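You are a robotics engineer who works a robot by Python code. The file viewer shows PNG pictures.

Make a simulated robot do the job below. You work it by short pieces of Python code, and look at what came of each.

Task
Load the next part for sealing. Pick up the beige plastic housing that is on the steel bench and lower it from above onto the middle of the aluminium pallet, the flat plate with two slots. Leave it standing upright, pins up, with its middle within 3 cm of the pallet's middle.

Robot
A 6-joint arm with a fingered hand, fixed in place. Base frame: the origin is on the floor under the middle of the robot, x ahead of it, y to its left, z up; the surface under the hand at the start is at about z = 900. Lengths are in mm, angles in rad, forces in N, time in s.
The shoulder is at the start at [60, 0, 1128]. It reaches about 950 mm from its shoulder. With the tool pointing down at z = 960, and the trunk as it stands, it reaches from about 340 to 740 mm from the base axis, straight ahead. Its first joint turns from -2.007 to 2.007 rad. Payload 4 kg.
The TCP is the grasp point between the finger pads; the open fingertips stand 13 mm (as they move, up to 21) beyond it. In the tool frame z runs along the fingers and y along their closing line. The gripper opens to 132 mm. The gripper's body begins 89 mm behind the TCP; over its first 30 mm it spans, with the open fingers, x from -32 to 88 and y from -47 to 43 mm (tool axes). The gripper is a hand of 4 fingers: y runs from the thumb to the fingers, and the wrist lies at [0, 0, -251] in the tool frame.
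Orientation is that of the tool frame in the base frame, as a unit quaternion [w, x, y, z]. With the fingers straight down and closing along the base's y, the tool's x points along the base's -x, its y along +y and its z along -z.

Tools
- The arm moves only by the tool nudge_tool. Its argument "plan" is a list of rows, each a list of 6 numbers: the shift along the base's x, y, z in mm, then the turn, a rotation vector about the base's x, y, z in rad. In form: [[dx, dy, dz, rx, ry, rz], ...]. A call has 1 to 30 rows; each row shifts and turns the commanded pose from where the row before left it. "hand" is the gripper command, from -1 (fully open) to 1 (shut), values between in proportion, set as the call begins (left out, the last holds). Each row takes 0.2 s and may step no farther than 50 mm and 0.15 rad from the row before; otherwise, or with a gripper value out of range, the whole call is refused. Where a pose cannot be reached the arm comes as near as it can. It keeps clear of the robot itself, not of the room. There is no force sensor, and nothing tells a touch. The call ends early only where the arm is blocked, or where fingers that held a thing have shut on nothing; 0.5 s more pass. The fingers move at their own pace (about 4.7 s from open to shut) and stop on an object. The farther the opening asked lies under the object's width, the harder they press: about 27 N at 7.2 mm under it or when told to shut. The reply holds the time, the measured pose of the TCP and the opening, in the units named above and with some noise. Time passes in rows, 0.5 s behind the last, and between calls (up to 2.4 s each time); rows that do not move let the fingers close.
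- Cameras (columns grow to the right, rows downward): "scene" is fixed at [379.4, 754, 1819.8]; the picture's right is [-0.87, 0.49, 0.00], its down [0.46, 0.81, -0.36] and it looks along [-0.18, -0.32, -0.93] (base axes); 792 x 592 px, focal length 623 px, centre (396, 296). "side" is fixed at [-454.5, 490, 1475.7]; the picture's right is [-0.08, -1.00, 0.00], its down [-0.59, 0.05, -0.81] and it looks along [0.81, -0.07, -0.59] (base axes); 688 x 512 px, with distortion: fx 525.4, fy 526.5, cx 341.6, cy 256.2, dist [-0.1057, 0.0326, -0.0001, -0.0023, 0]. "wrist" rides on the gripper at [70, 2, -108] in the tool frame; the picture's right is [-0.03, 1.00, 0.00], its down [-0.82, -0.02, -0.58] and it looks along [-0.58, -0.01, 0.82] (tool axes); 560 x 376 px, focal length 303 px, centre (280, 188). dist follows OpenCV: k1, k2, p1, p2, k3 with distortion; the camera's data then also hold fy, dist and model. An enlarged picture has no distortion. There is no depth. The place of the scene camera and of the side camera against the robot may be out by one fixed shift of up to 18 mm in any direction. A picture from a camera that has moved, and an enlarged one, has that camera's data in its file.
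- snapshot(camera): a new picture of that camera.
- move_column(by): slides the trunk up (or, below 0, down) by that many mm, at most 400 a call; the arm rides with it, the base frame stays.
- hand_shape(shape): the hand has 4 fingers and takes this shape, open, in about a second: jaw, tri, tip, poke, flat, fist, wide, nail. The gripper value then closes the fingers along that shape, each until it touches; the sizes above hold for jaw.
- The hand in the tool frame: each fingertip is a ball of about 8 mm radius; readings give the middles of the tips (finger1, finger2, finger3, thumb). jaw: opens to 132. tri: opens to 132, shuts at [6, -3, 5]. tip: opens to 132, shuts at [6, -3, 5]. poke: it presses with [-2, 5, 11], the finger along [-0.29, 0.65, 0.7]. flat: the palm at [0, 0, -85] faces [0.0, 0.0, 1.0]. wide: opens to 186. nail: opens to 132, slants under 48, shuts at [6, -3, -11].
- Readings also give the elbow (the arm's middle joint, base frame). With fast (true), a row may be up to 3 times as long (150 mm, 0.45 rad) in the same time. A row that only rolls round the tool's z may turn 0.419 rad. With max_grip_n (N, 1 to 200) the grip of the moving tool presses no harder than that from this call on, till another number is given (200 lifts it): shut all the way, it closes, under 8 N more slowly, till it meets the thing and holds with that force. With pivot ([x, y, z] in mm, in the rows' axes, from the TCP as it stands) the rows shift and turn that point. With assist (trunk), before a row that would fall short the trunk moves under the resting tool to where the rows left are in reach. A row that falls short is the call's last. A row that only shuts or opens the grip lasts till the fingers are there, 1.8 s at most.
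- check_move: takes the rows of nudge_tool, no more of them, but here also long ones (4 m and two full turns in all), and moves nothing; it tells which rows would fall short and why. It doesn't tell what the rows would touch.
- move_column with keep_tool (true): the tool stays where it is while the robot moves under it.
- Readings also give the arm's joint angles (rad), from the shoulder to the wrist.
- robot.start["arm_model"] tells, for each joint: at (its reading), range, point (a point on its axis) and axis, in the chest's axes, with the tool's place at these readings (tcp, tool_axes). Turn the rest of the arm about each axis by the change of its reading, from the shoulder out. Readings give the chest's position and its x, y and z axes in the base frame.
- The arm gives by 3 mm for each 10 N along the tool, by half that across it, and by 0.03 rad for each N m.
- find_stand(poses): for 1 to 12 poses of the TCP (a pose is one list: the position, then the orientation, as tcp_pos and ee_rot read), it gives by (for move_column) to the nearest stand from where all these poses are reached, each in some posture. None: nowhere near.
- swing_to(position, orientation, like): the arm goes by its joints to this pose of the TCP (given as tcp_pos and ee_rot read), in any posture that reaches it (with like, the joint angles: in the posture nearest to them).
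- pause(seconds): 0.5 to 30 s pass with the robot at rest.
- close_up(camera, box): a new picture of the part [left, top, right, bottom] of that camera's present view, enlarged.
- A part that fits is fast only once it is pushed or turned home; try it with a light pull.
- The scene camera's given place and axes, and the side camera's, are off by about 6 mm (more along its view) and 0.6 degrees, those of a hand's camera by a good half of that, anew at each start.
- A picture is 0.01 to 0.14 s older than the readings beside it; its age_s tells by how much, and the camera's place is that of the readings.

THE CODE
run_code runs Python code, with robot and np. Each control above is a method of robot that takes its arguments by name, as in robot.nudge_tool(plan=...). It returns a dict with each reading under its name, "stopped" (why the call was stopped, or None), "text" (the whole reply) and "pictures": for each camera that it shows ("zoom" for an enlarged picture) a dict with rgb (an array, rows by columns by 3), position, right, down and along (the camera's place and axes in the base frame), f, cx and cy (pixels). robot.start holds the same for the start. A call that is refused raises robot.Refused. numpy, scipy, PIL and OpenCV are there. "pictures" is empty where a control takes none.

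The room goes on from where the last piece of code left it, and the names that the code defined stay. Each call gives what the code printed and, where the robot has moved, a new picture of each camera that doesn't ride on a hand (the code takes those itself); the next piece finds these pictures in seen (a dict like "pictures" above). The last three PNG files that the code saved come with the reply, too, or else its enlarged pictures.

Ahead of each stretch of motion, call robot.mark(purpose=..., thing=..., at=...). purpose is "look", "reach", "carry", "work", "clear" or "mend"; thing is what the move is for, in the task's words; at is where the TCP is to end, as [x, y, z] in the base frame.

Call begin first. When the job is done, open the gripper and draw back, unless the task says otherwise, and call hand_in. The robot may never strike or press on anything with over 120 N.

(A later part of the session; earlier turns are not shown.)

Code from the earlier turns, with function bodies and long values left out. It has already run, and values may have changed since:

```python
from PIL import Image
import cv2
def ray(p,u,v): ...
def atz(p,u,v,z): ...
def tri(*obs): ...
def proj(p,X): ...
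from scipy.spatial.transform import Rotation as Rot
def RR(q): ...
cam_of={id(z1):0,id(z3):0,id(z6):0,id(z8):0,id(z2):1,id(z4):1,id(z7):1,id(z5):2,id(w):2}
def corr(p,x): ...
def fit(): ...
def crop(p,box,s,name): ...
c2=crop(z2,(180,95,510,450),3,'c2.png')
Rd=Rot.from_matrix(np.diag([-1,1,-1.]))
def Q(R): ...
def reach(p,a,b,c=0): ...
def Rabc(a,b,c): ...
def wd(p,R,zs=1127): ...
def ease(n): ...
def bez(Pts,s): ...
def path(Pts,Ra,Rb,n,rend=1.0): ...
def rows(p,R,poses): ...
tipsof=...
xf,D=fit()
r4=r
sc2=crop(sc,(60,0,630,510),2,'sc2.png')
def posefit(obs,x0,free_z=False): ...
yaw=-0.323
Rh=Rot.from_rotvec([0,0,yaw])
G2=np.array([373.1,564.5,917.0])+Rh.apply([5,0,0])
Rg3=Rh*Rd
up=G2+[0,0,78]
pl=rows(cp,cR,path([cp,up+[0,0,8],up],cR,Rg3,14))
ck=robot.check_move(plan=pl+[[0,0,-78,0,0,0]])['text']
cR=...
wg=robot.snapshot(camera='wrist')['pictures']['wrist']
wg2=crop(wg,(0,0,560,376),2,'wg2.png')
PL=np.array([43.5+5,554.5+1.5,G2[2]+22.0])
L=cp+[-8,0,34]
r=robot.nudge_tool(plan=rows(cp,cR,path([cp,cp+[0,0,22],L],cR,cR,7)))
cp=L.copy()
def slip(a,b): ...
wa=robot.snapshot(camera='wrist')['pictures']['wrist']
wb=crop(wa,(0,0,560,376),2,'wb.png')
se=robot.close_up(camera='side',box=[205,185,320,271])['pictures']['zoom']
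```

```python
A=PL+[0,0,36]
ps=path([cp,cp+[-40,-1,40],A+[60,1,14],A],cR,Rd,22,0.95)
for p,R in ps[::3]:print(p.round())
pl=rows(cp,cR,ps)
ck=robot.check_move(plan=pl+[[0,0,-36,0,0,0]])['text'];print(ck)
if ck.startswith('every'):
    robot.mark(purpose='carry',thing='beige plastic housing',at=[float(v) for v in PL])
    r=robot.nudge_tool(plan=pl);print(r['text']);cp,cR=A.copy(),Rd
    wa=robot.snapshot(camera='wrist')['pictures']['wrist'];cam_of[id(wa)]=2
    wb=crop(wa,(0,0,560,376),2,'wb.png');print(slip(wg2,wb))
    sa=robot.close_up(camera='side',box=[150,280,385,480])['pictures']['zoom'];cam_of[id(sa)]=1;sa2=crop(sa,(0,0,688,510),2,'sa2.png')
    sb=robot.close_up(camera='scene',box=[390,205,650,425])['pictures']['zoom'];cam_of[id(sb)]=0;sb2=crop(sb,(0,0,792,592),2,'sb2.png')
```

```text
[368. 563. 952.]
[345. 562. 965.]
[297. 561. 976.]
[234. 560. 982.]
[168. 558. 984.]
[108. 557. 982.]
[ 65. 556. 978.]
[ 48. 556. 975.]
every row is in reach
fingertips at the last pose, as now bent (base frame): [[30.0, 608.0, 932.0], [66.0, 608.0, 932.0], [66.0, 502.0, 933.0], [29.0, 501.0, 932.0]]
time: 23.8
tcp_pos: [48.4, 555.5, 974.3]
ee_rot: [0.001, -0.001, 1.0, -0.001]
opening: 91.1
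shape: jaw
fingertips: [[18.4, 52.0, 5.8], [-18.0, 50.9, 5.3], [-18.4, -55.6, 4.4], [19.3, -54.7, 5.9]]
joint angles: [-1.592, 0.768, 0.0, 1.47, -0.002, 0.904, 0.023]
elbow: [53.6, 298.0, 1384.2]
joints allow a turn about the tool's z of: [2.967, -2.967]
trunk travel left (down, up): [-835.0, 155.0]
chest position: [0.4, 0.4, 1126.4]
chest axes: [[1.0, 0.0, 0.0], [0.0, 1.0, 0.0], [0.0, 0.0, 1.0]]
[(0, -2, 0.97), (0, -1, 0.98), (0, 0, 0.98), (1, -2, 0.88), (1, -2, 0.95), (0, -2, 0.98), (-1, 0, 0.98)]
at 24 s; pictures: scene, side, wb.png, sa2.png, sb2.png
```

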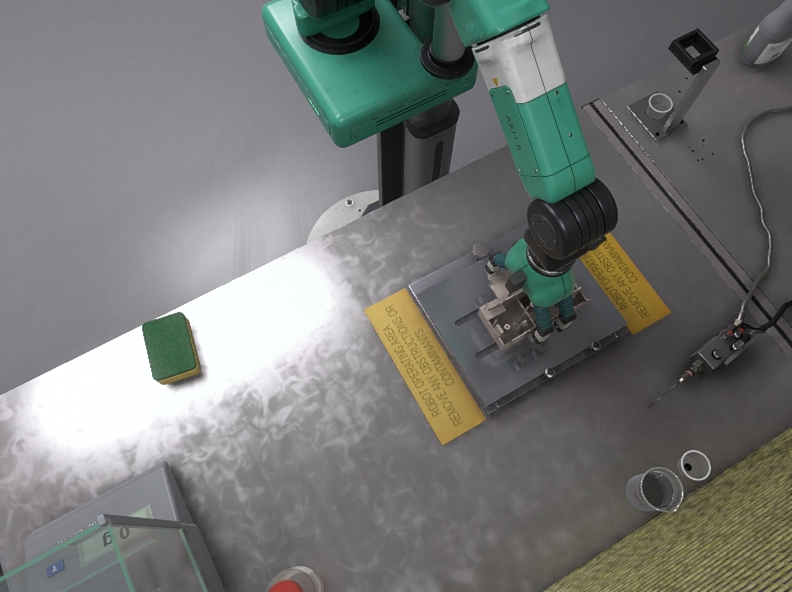

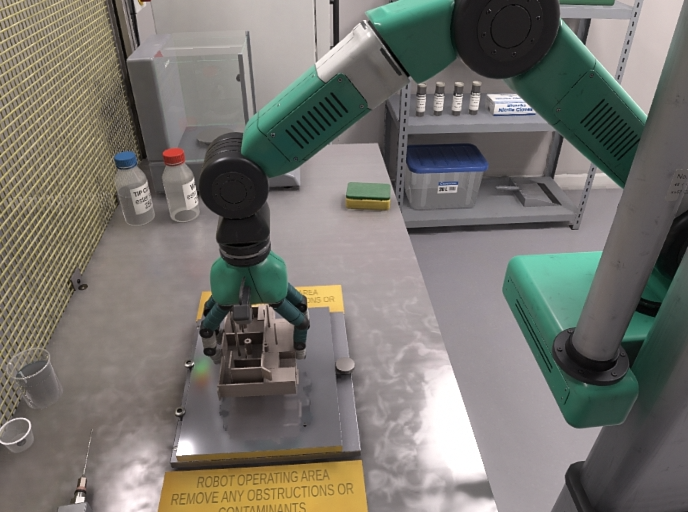

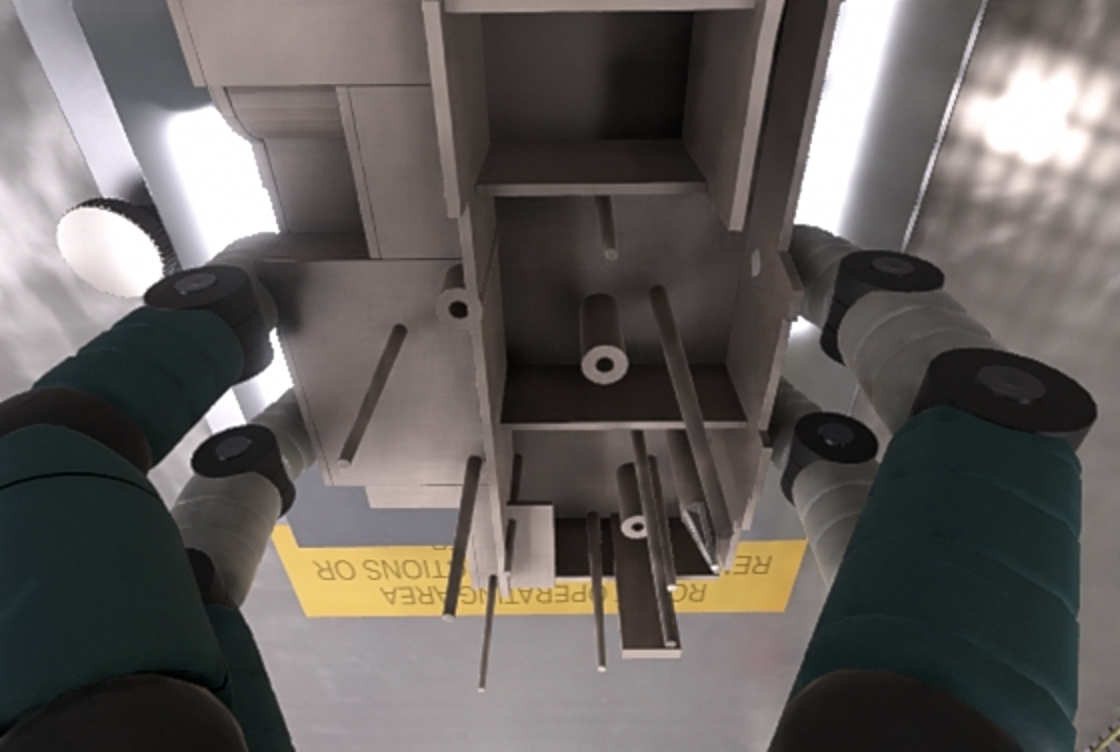

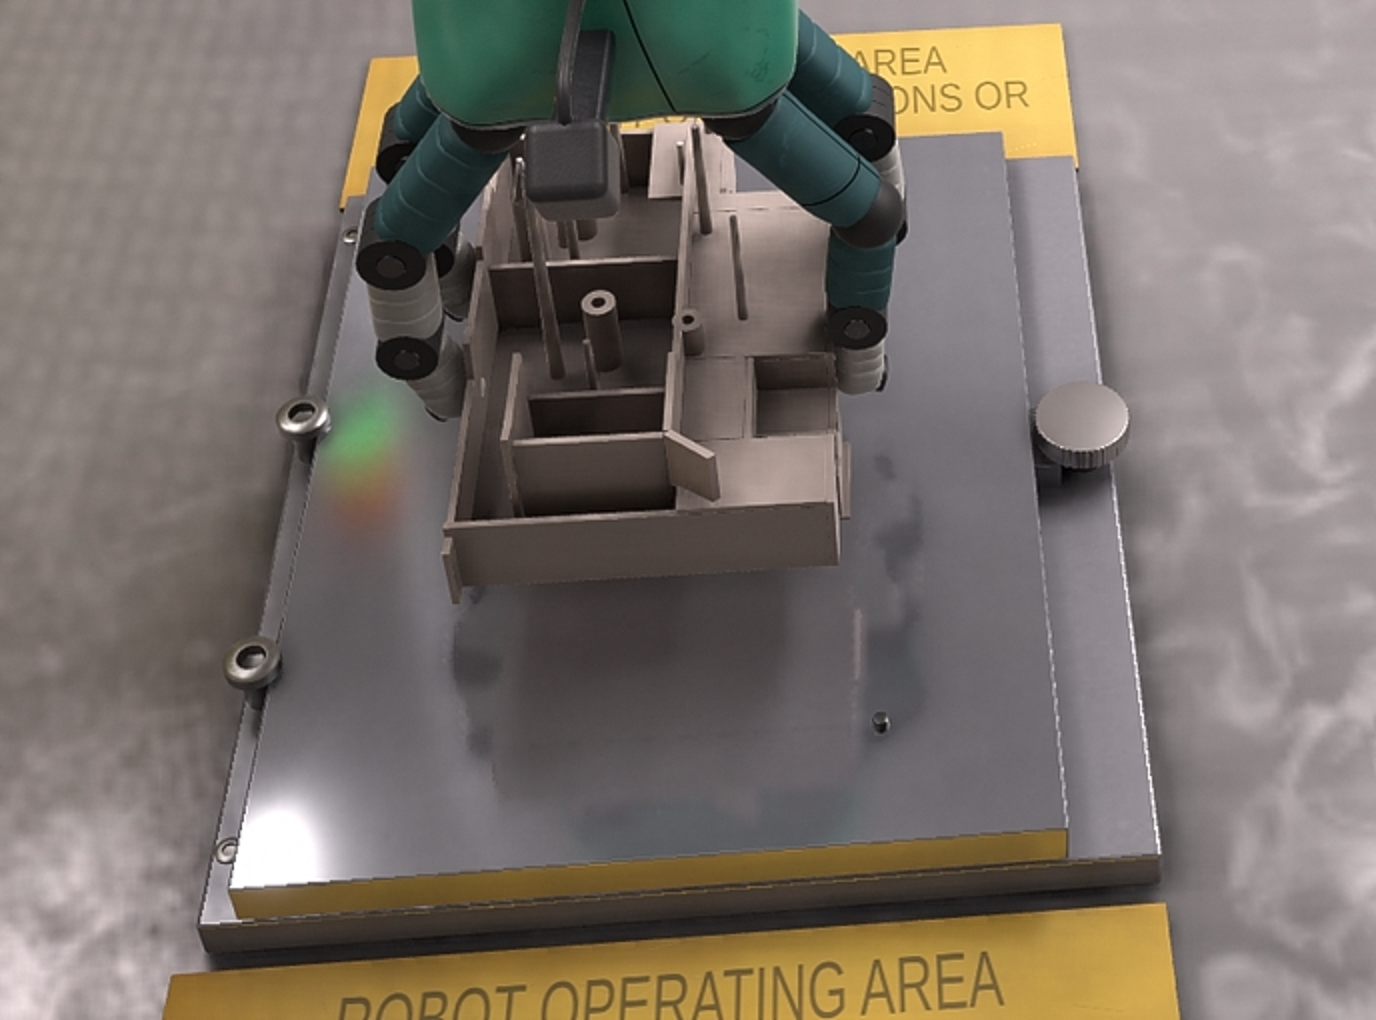

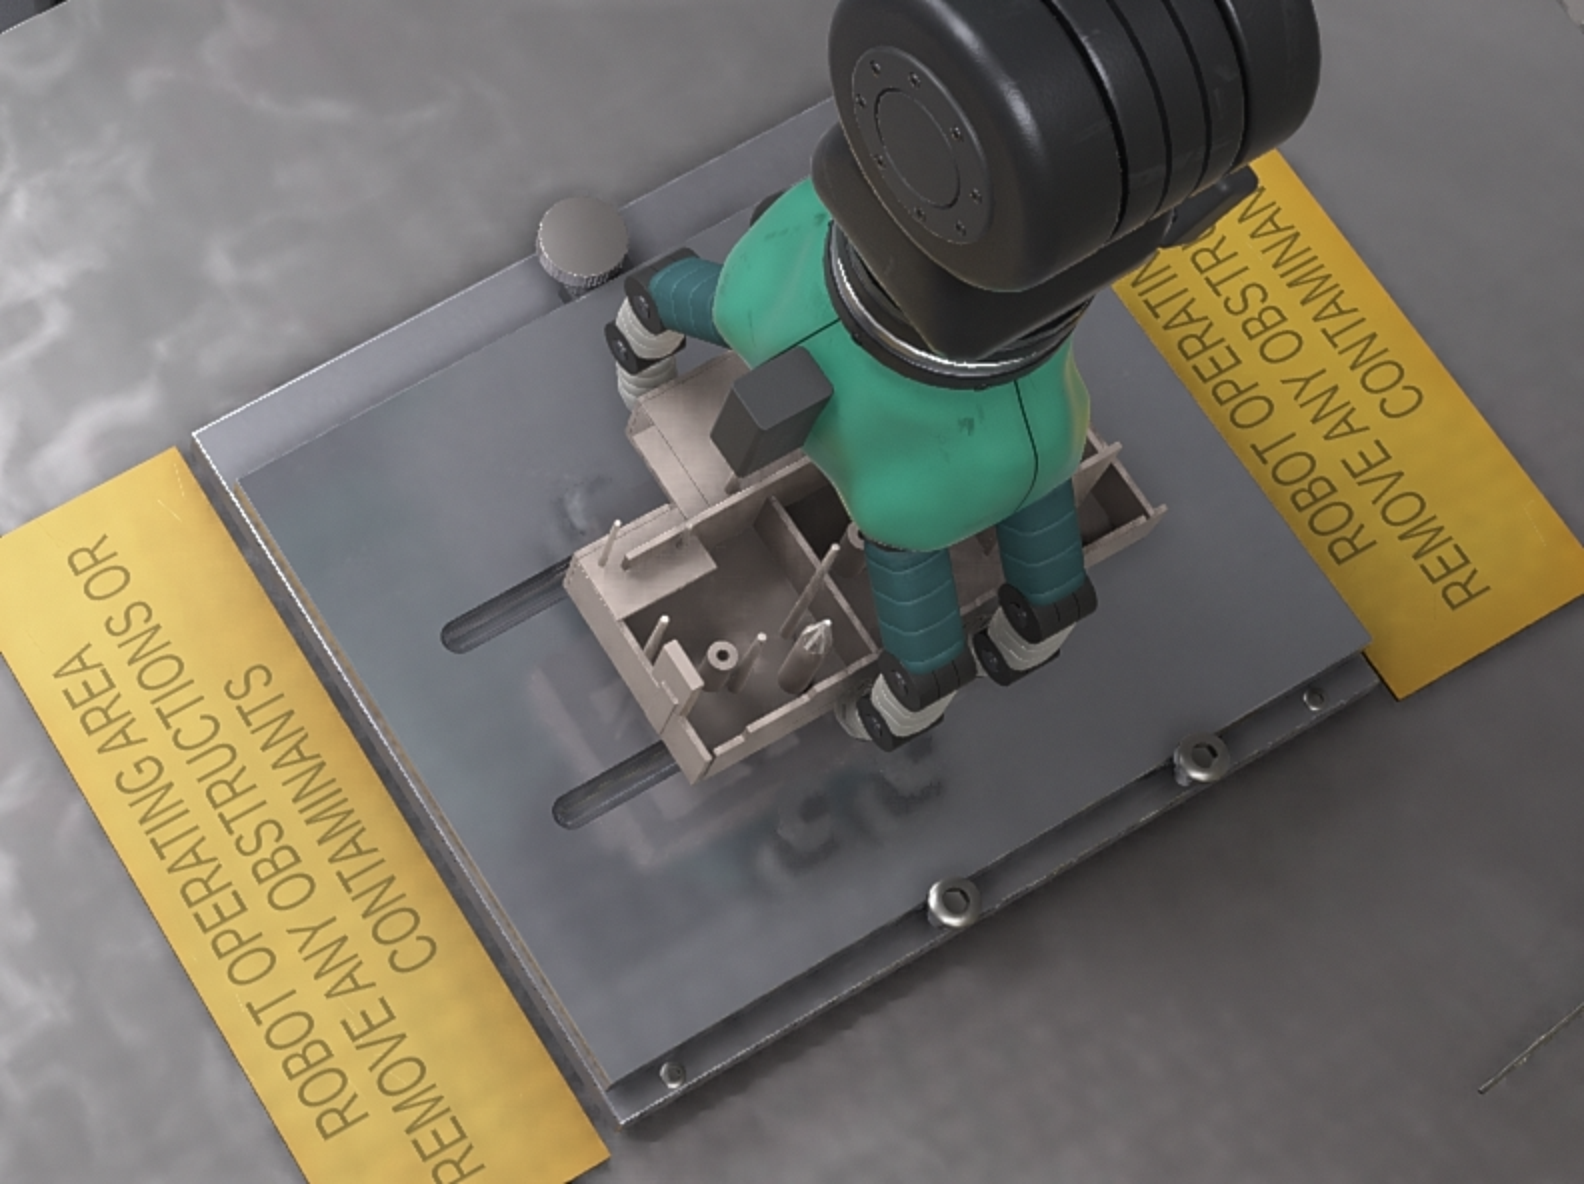

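```python
obs=[('nr',sa2,836,502),('nl',sa2,445,524),('boss',sa2,687,319),('boss2',sa2,598,302),('pin',sa2,734,218),('deckn',sa2,833,353),('pin2',sa2,696,128),('notchn',sa2,836,434),
('deck',sb2,641,403),('pinfar',sb2,618,522),('pin3',sb2,835,547),('nl',sb2,1153,515)]
print(posefit(obs,[44,555,0,58],True))
print('pallet',np.mean([D['p%d'%i] for i in (1,2,3,4)],0))
SA=corr(sa2,xf);C2=corr(c2,xf);SC=corr(sc2,xf)
def wallh(p,top,bot,X):
    o,d=ray(p,*top);T=o+d*((X-o)@d);o,d=ray(p,*bot);B=o+d*(T[0]-o[0])/d[0];return (T-B).round(1)
print('wall',wallh(C2,(870,808),(887,974),D['nr']),wallh(SC,(738,855),(746,968),np.array([290,543,923])),wallh(SA,(836,504),(838,565),np.array([-28,507,982])))
print('plate',wallh(SA,(1067,828),(1066,857),D['p1']),wallh(SA,(1160,854),(1158,883),D['p1']+[-3,-24,-12]))
```

```text
(array([ 42.678, 555.297,  -0.011,  61.172]), np.float64(1.7))
pallet [ 42.17851955 556.23380291 926.32342761]
wall [-0.  -0.1 23.5] [ 0.  -0.7 23.9] [ 0.  -0.9 23.2]
plate [ 0.  -0.4 12.1] [ 0.  -0.4 12.4]
at 24 s; pictures: none, as the robot has not moved
```

```python
T=cp+[0,0,-35]
robot.mark(purpose='carry',thing='beige plastic housing',at=[float(v) for v in T])
r=robot.nudge_tool(plan=[[0,0,-d,0,0,0] for d in (2,5,7,7,5,3.5,2.5,1.5,1,0.5)]);print(r['text']);cp=T.copy()
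wa=robot.snapshot(camera='wrist')['pictures']['wrist'];cam_of[id(wa)]=2
wb=crop(wa,(0,0,560,376),2,'wb.png');print(T,slip(wg2,wb))
sa=robot.close_up(camera='side',box=[190,320,330,425])['pictures']['zoom'];cam_of[id(sa)]=1;sa2=crop(sa,(0,0,688,510),2,'sa2.png')
sb=robot.close_up(camera='scene',box=[455,260,595,365])['pictures']['zoom'];cam_of[id(sb)]=0;Image.fromarray(sb['rgb']).save('sb.png')
```

```text
time: 26.3
tcp_pos: [48.9, 556.4, 940.0]
ee_rot: [0.0, -0.001, 1.0, -0.002]
opening: 91.0
shape: jaw
fingertips: [[18.4, 52.0, 5.8], [-18.0, 50.9, 5.3], [-18.4, -55.6, 4.4], [19.3, -54.7, 5.9]]
joint angles: [-1.592, 0.82, 0.0, 1.489, 0.0, 0.834, 0.021]
elbow: [50.7, 312.2, 1364.5]
joints allow a turn about the tool's z of: [2.967, -2.967]
trunk travel left (down, up): [-835.0, 155.0]
chest position: [0.4, 0.3, 1126.4]
chest axes: [[1.0, 0.0, 0.0], [0.0, 1.0, 0.0001], [0.0, -0.0001, 1.0]]
[ 48.5 556.  940. ] [(1, 0, 0.97), (1, 0, 0.99), (0, 0, 0.97), (1, -1, 0.87), (2, 1, 0.96), (1, 0, 0.98), (0, 0, 0.98)]
at 26 s; pictures: scene, side, wb.png, sa2.png, sb.png
```

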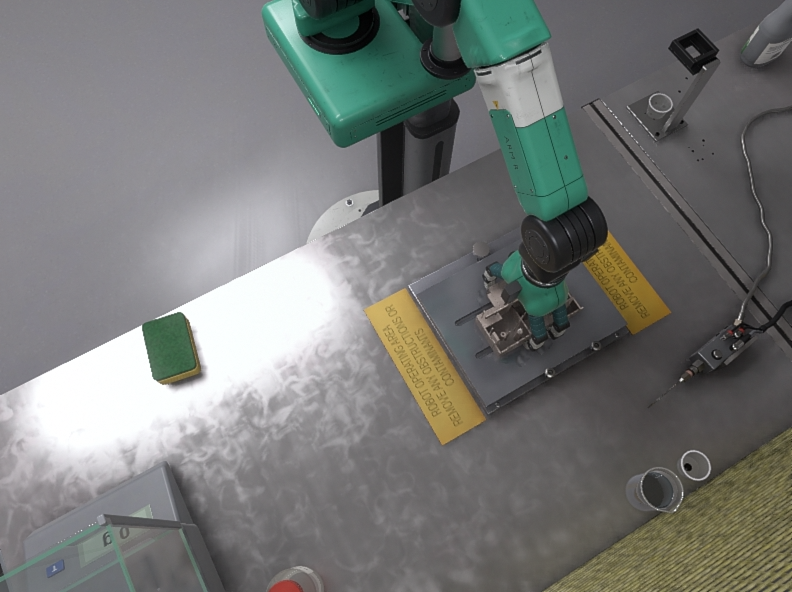

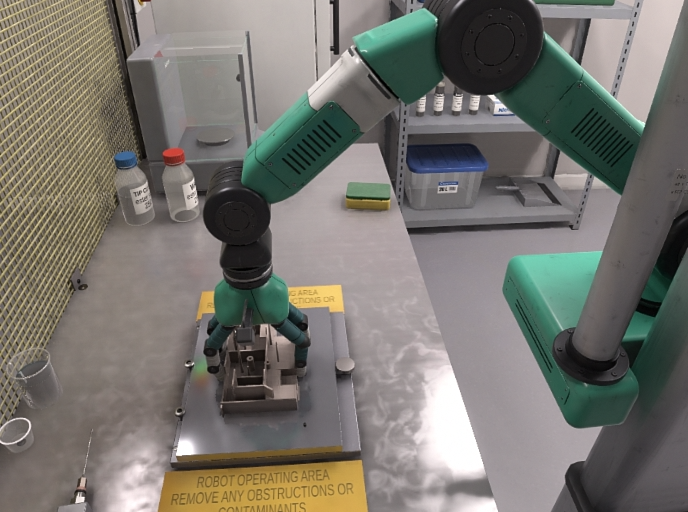

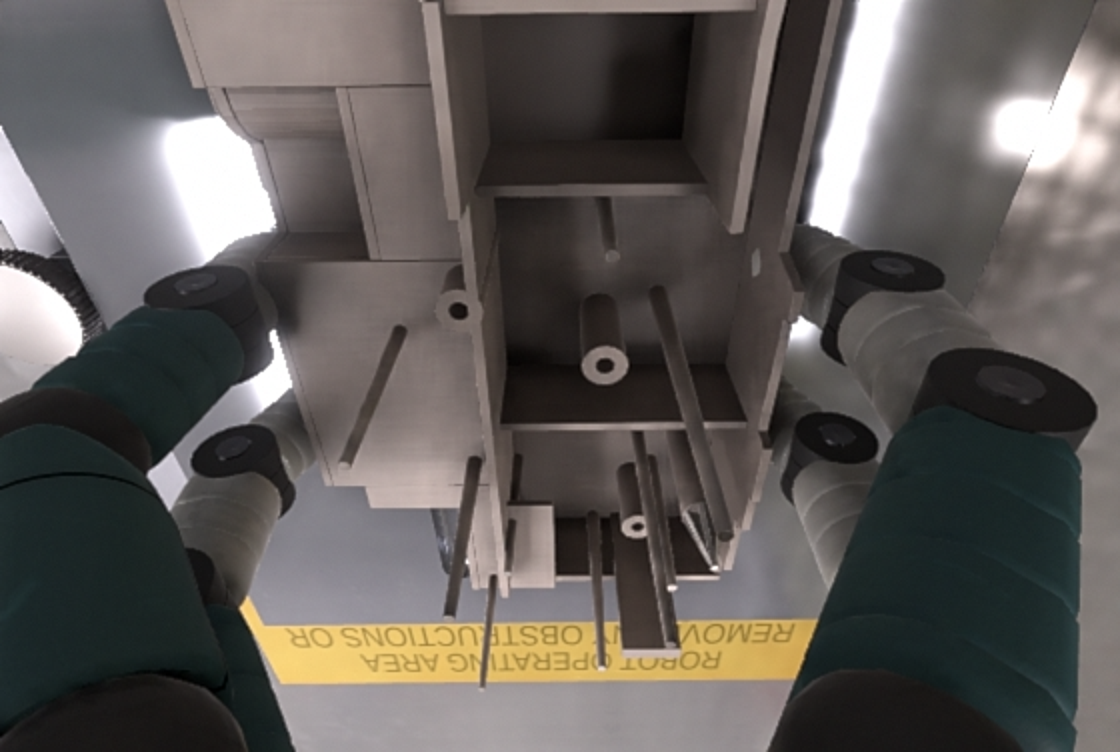

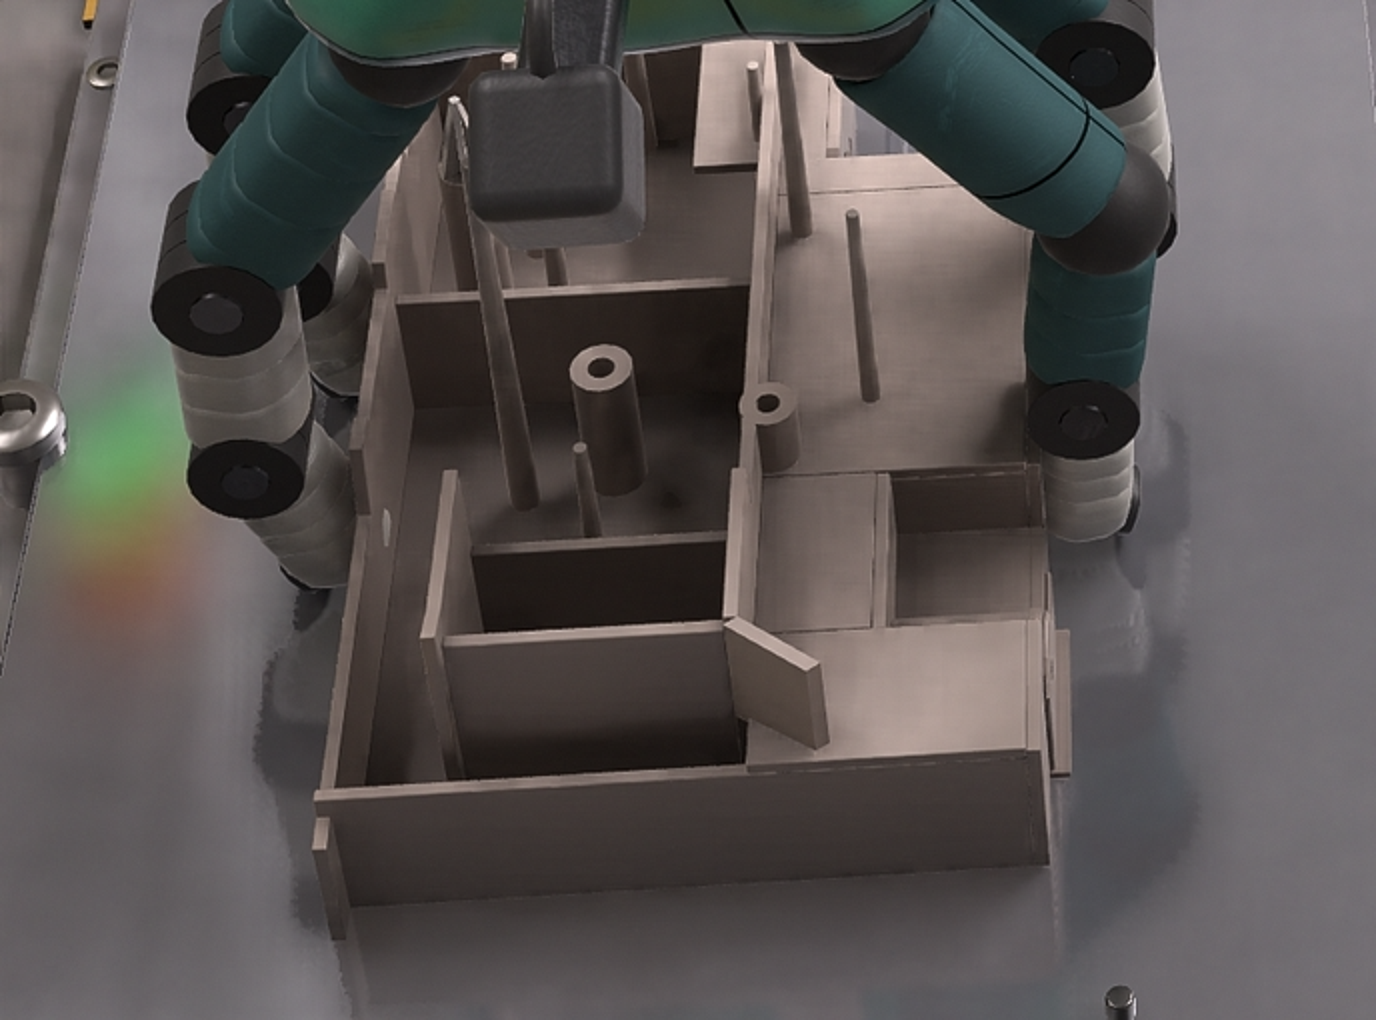

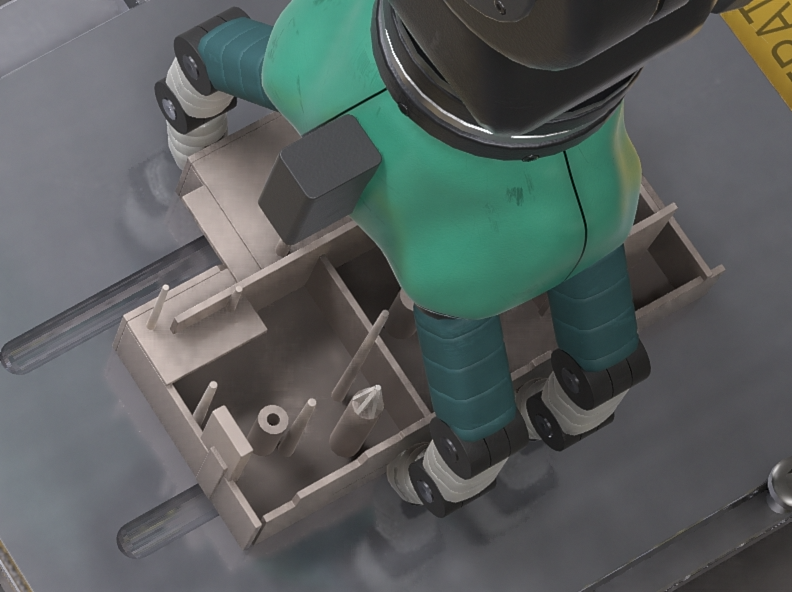

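```python
E=cp+[0,0,170]
robot.mark(purpose='clear',thing='beige plastic housing',at=[float(v) for v in E])
r=robot.nudge_tool(plan=[[0,0,0,0,0,0]],hand=-0.75);print(r['opening'],r['fingertips'])
if r['opening']>108:
    r=robot.nudge_tool(plan=rows(cp,cR,path([cp,E],cR,cR,9)),hand=-1);print(r['text']);cp=E.copy()
sa=robot.close_up(camera='side',box=[150,280,385,480])['pictures']['zoom'];cam_of[id(sa)]=1;sa2=crop(sa,(0,0,688,510),2,'sa2.png')
sb=robot.close_up(camera='scene',box=[390,205,650,425])['pictures']['zoom'];cam_of[id(sb)]=0;sb2=crop(sb,(0,0,792,592),2,'sb2.png')
```

```text
115.2 [[17.9, 64.8, 4.5], [-18.5, 66.6, 4.7], [-18.0, -65.9, 5.2], [18.7, -66.2, 4.7]]
time: 29.6
tcp_pos: [49.0, 556.7, 1108.9]
ee_rot: [0.001, -0.001, 1.0, 0.0]
opening: 131.2
shape: jaw
fingertips: [[18.2, 74.0, 5.0], [-17.9, 73.9, 4.3], [-18.0, -73.8, 5.2], [18.1, -74.3, 5.6]]
joint angles: [-1.592, 0.632, 0.0, 1.262, -0.002, 1.248, 0.023]
elbow: [51.0, 260.1, 1420.6]
joints allow a turn about the tool's z of: [2.967, -2.967]
trunk travel left (down, up): [-835.0, 155.0]
chest position: [0.4, 0.4, 1126.4]
chest axes: [[1.0, 0.0, 0.0], [0.0, 1.0, 0.0], [0.0, 0.0, 1.0]]
at 30 s; pictures: scene, side, sa2.png, sb2.png
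```

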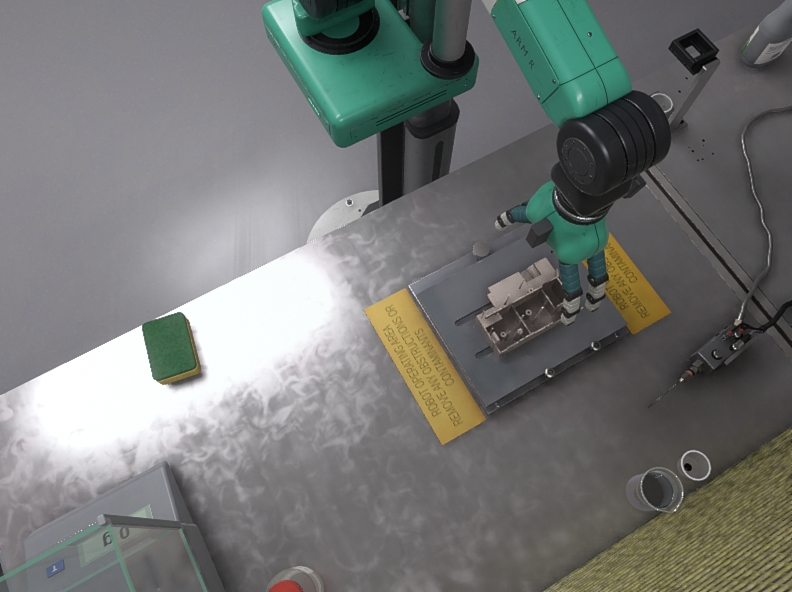

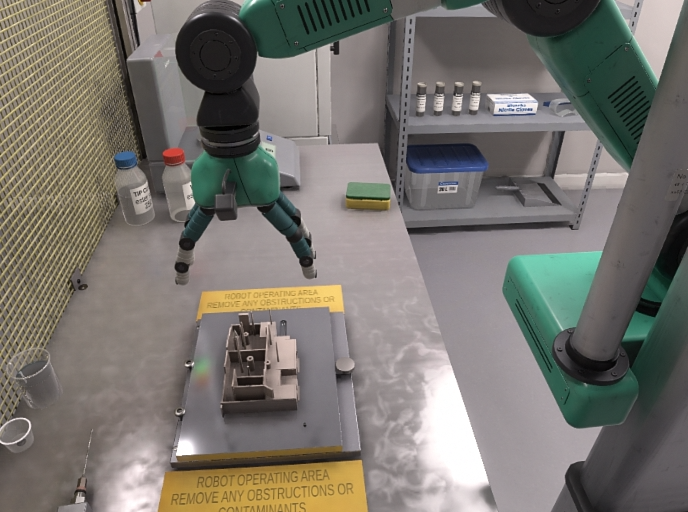

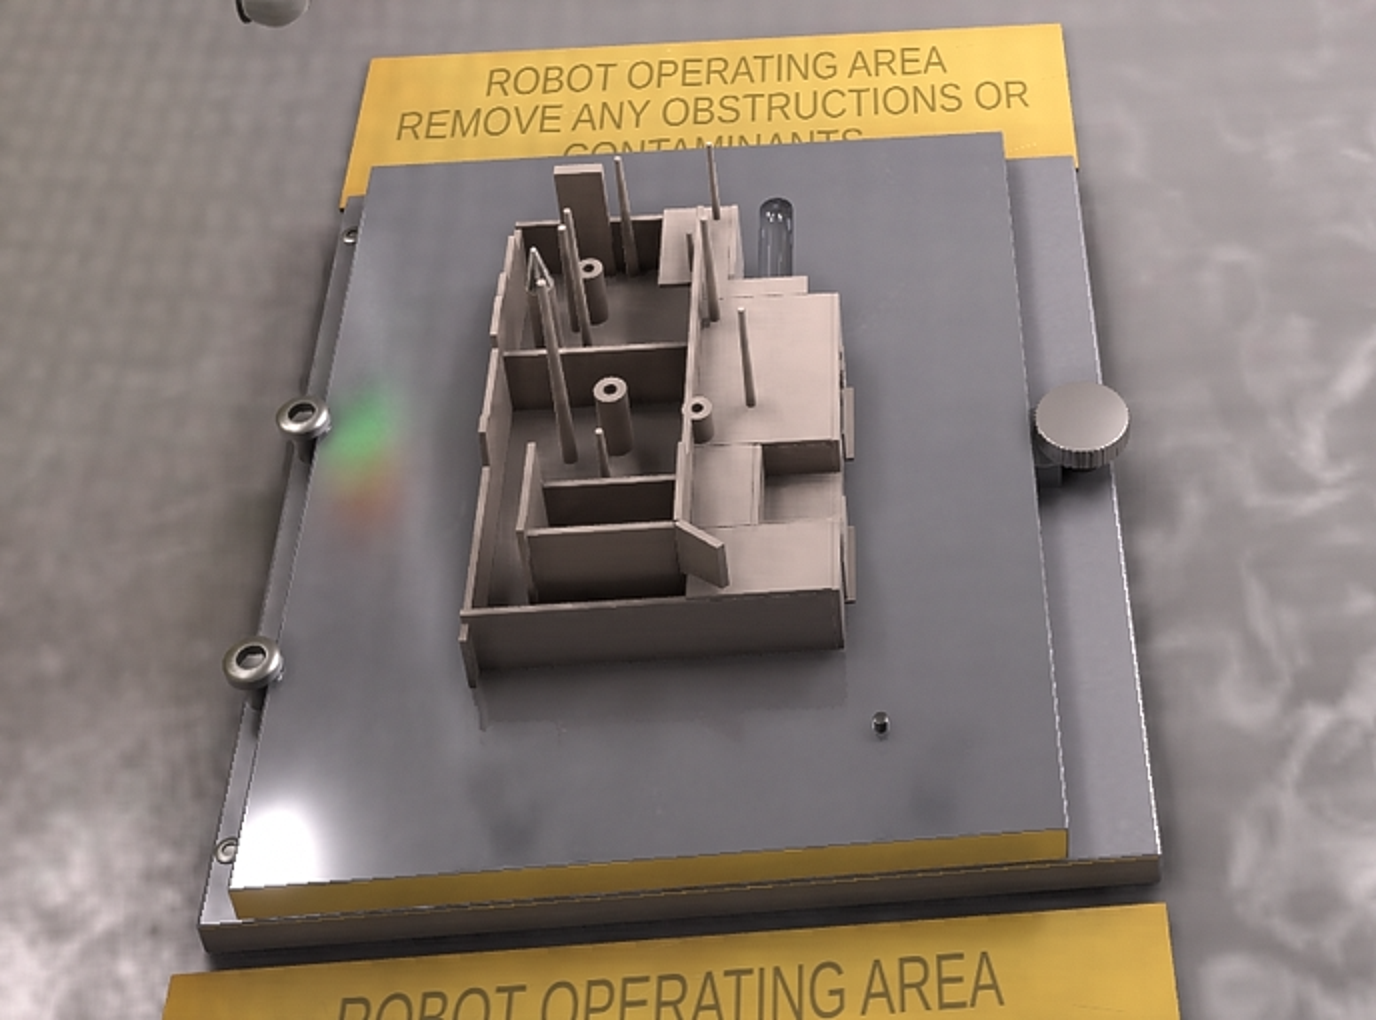

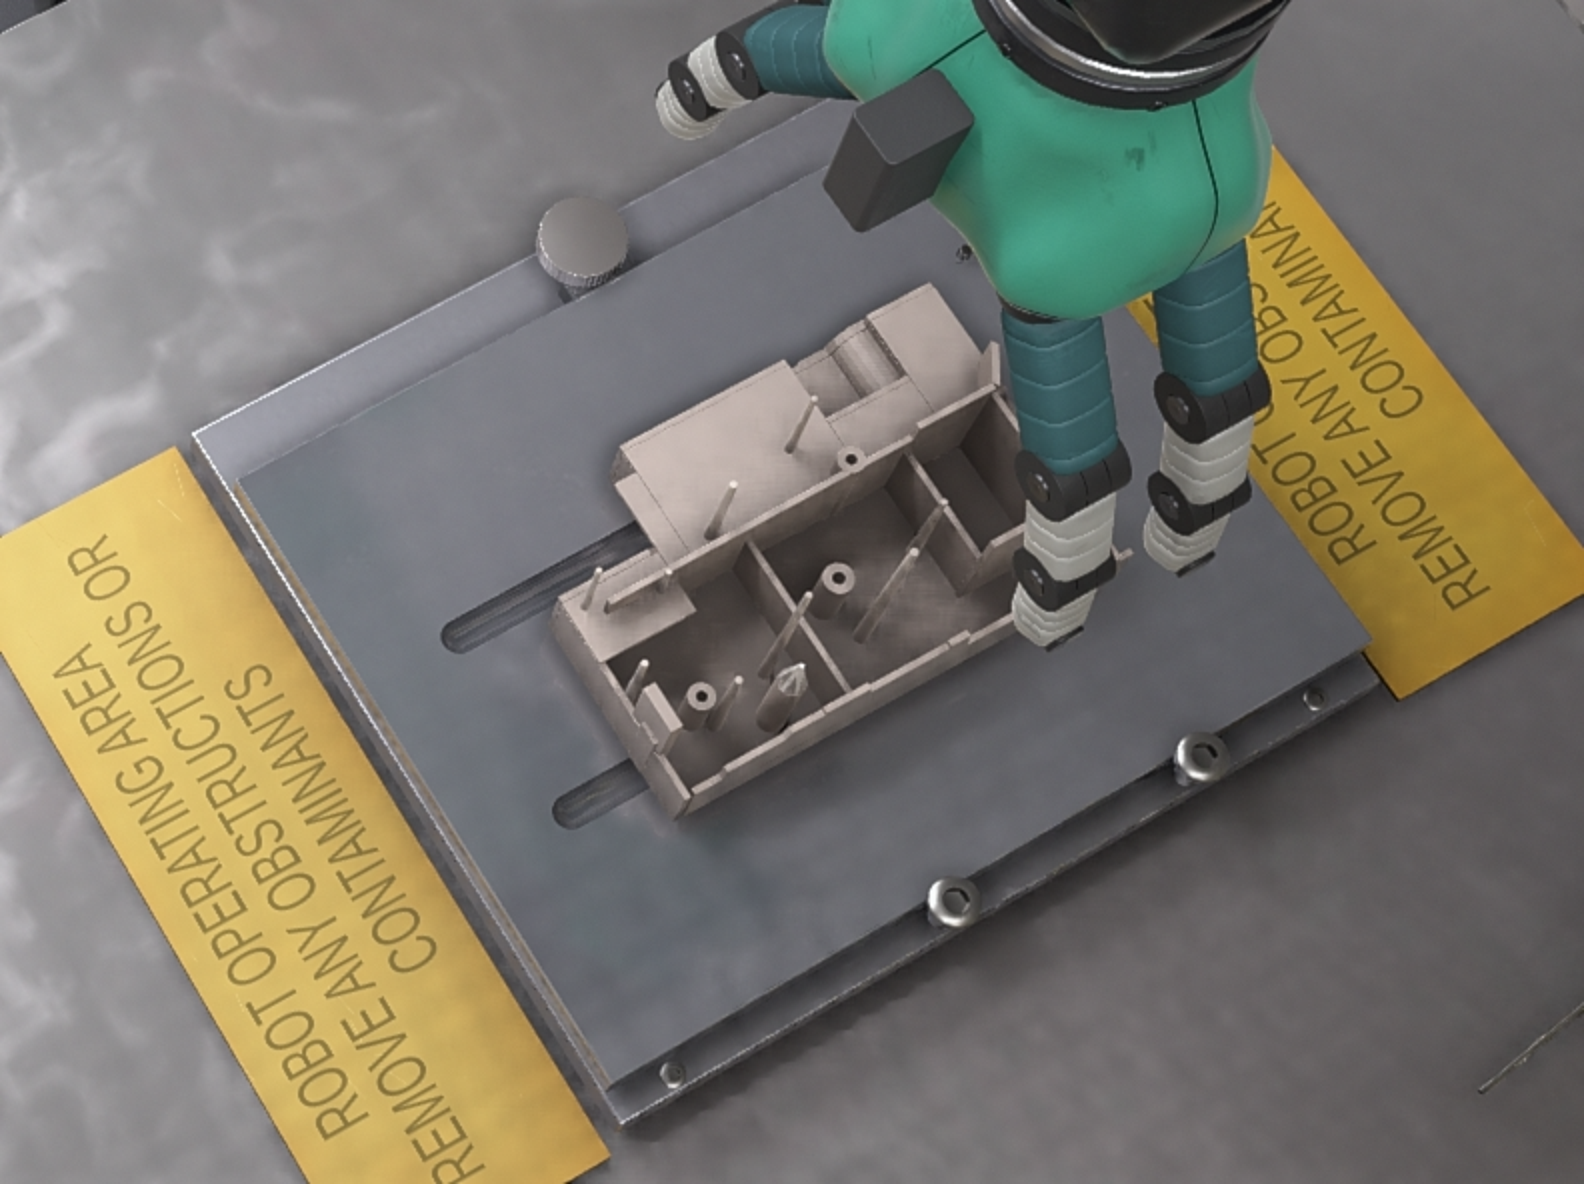

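```python
obs=[('nr',sa2,841,588),('nl',sa2,462,612),('boss',sa2,697,408),('boss2',sa2,610,389),('pin',sa2,742,310),('deckn',sa2,839,440),('deck',sa2,838,294),('pinfar',sa2,710,145),
('nr',sb2,931,284),('deck',sb2,621,447),('pinfar',sb2,598,569),('pin3',sb2,809,594),('boss',sb2,851,458),('boss2',sb2,838,578),('tall',sb2,914,552)]
x,e=posefit(obs,[44,555,0,26],True);pc=np.mean([D['p%d'%i] for i in (1,2,3,4)],0)
print(x,e,pc,'offset',np.linalg.norm(x[:2]-pc[:2]))
```

```text
[ 42.656 555.891  -0.009  27.684] 0.9 [ 42.17851955 556.23380291 926.32342761] offset 0.5877936861395492
at 30 s; pictures: none, as the robot has not moved
```

Request:
hand_in()

```text
Handed in.
```

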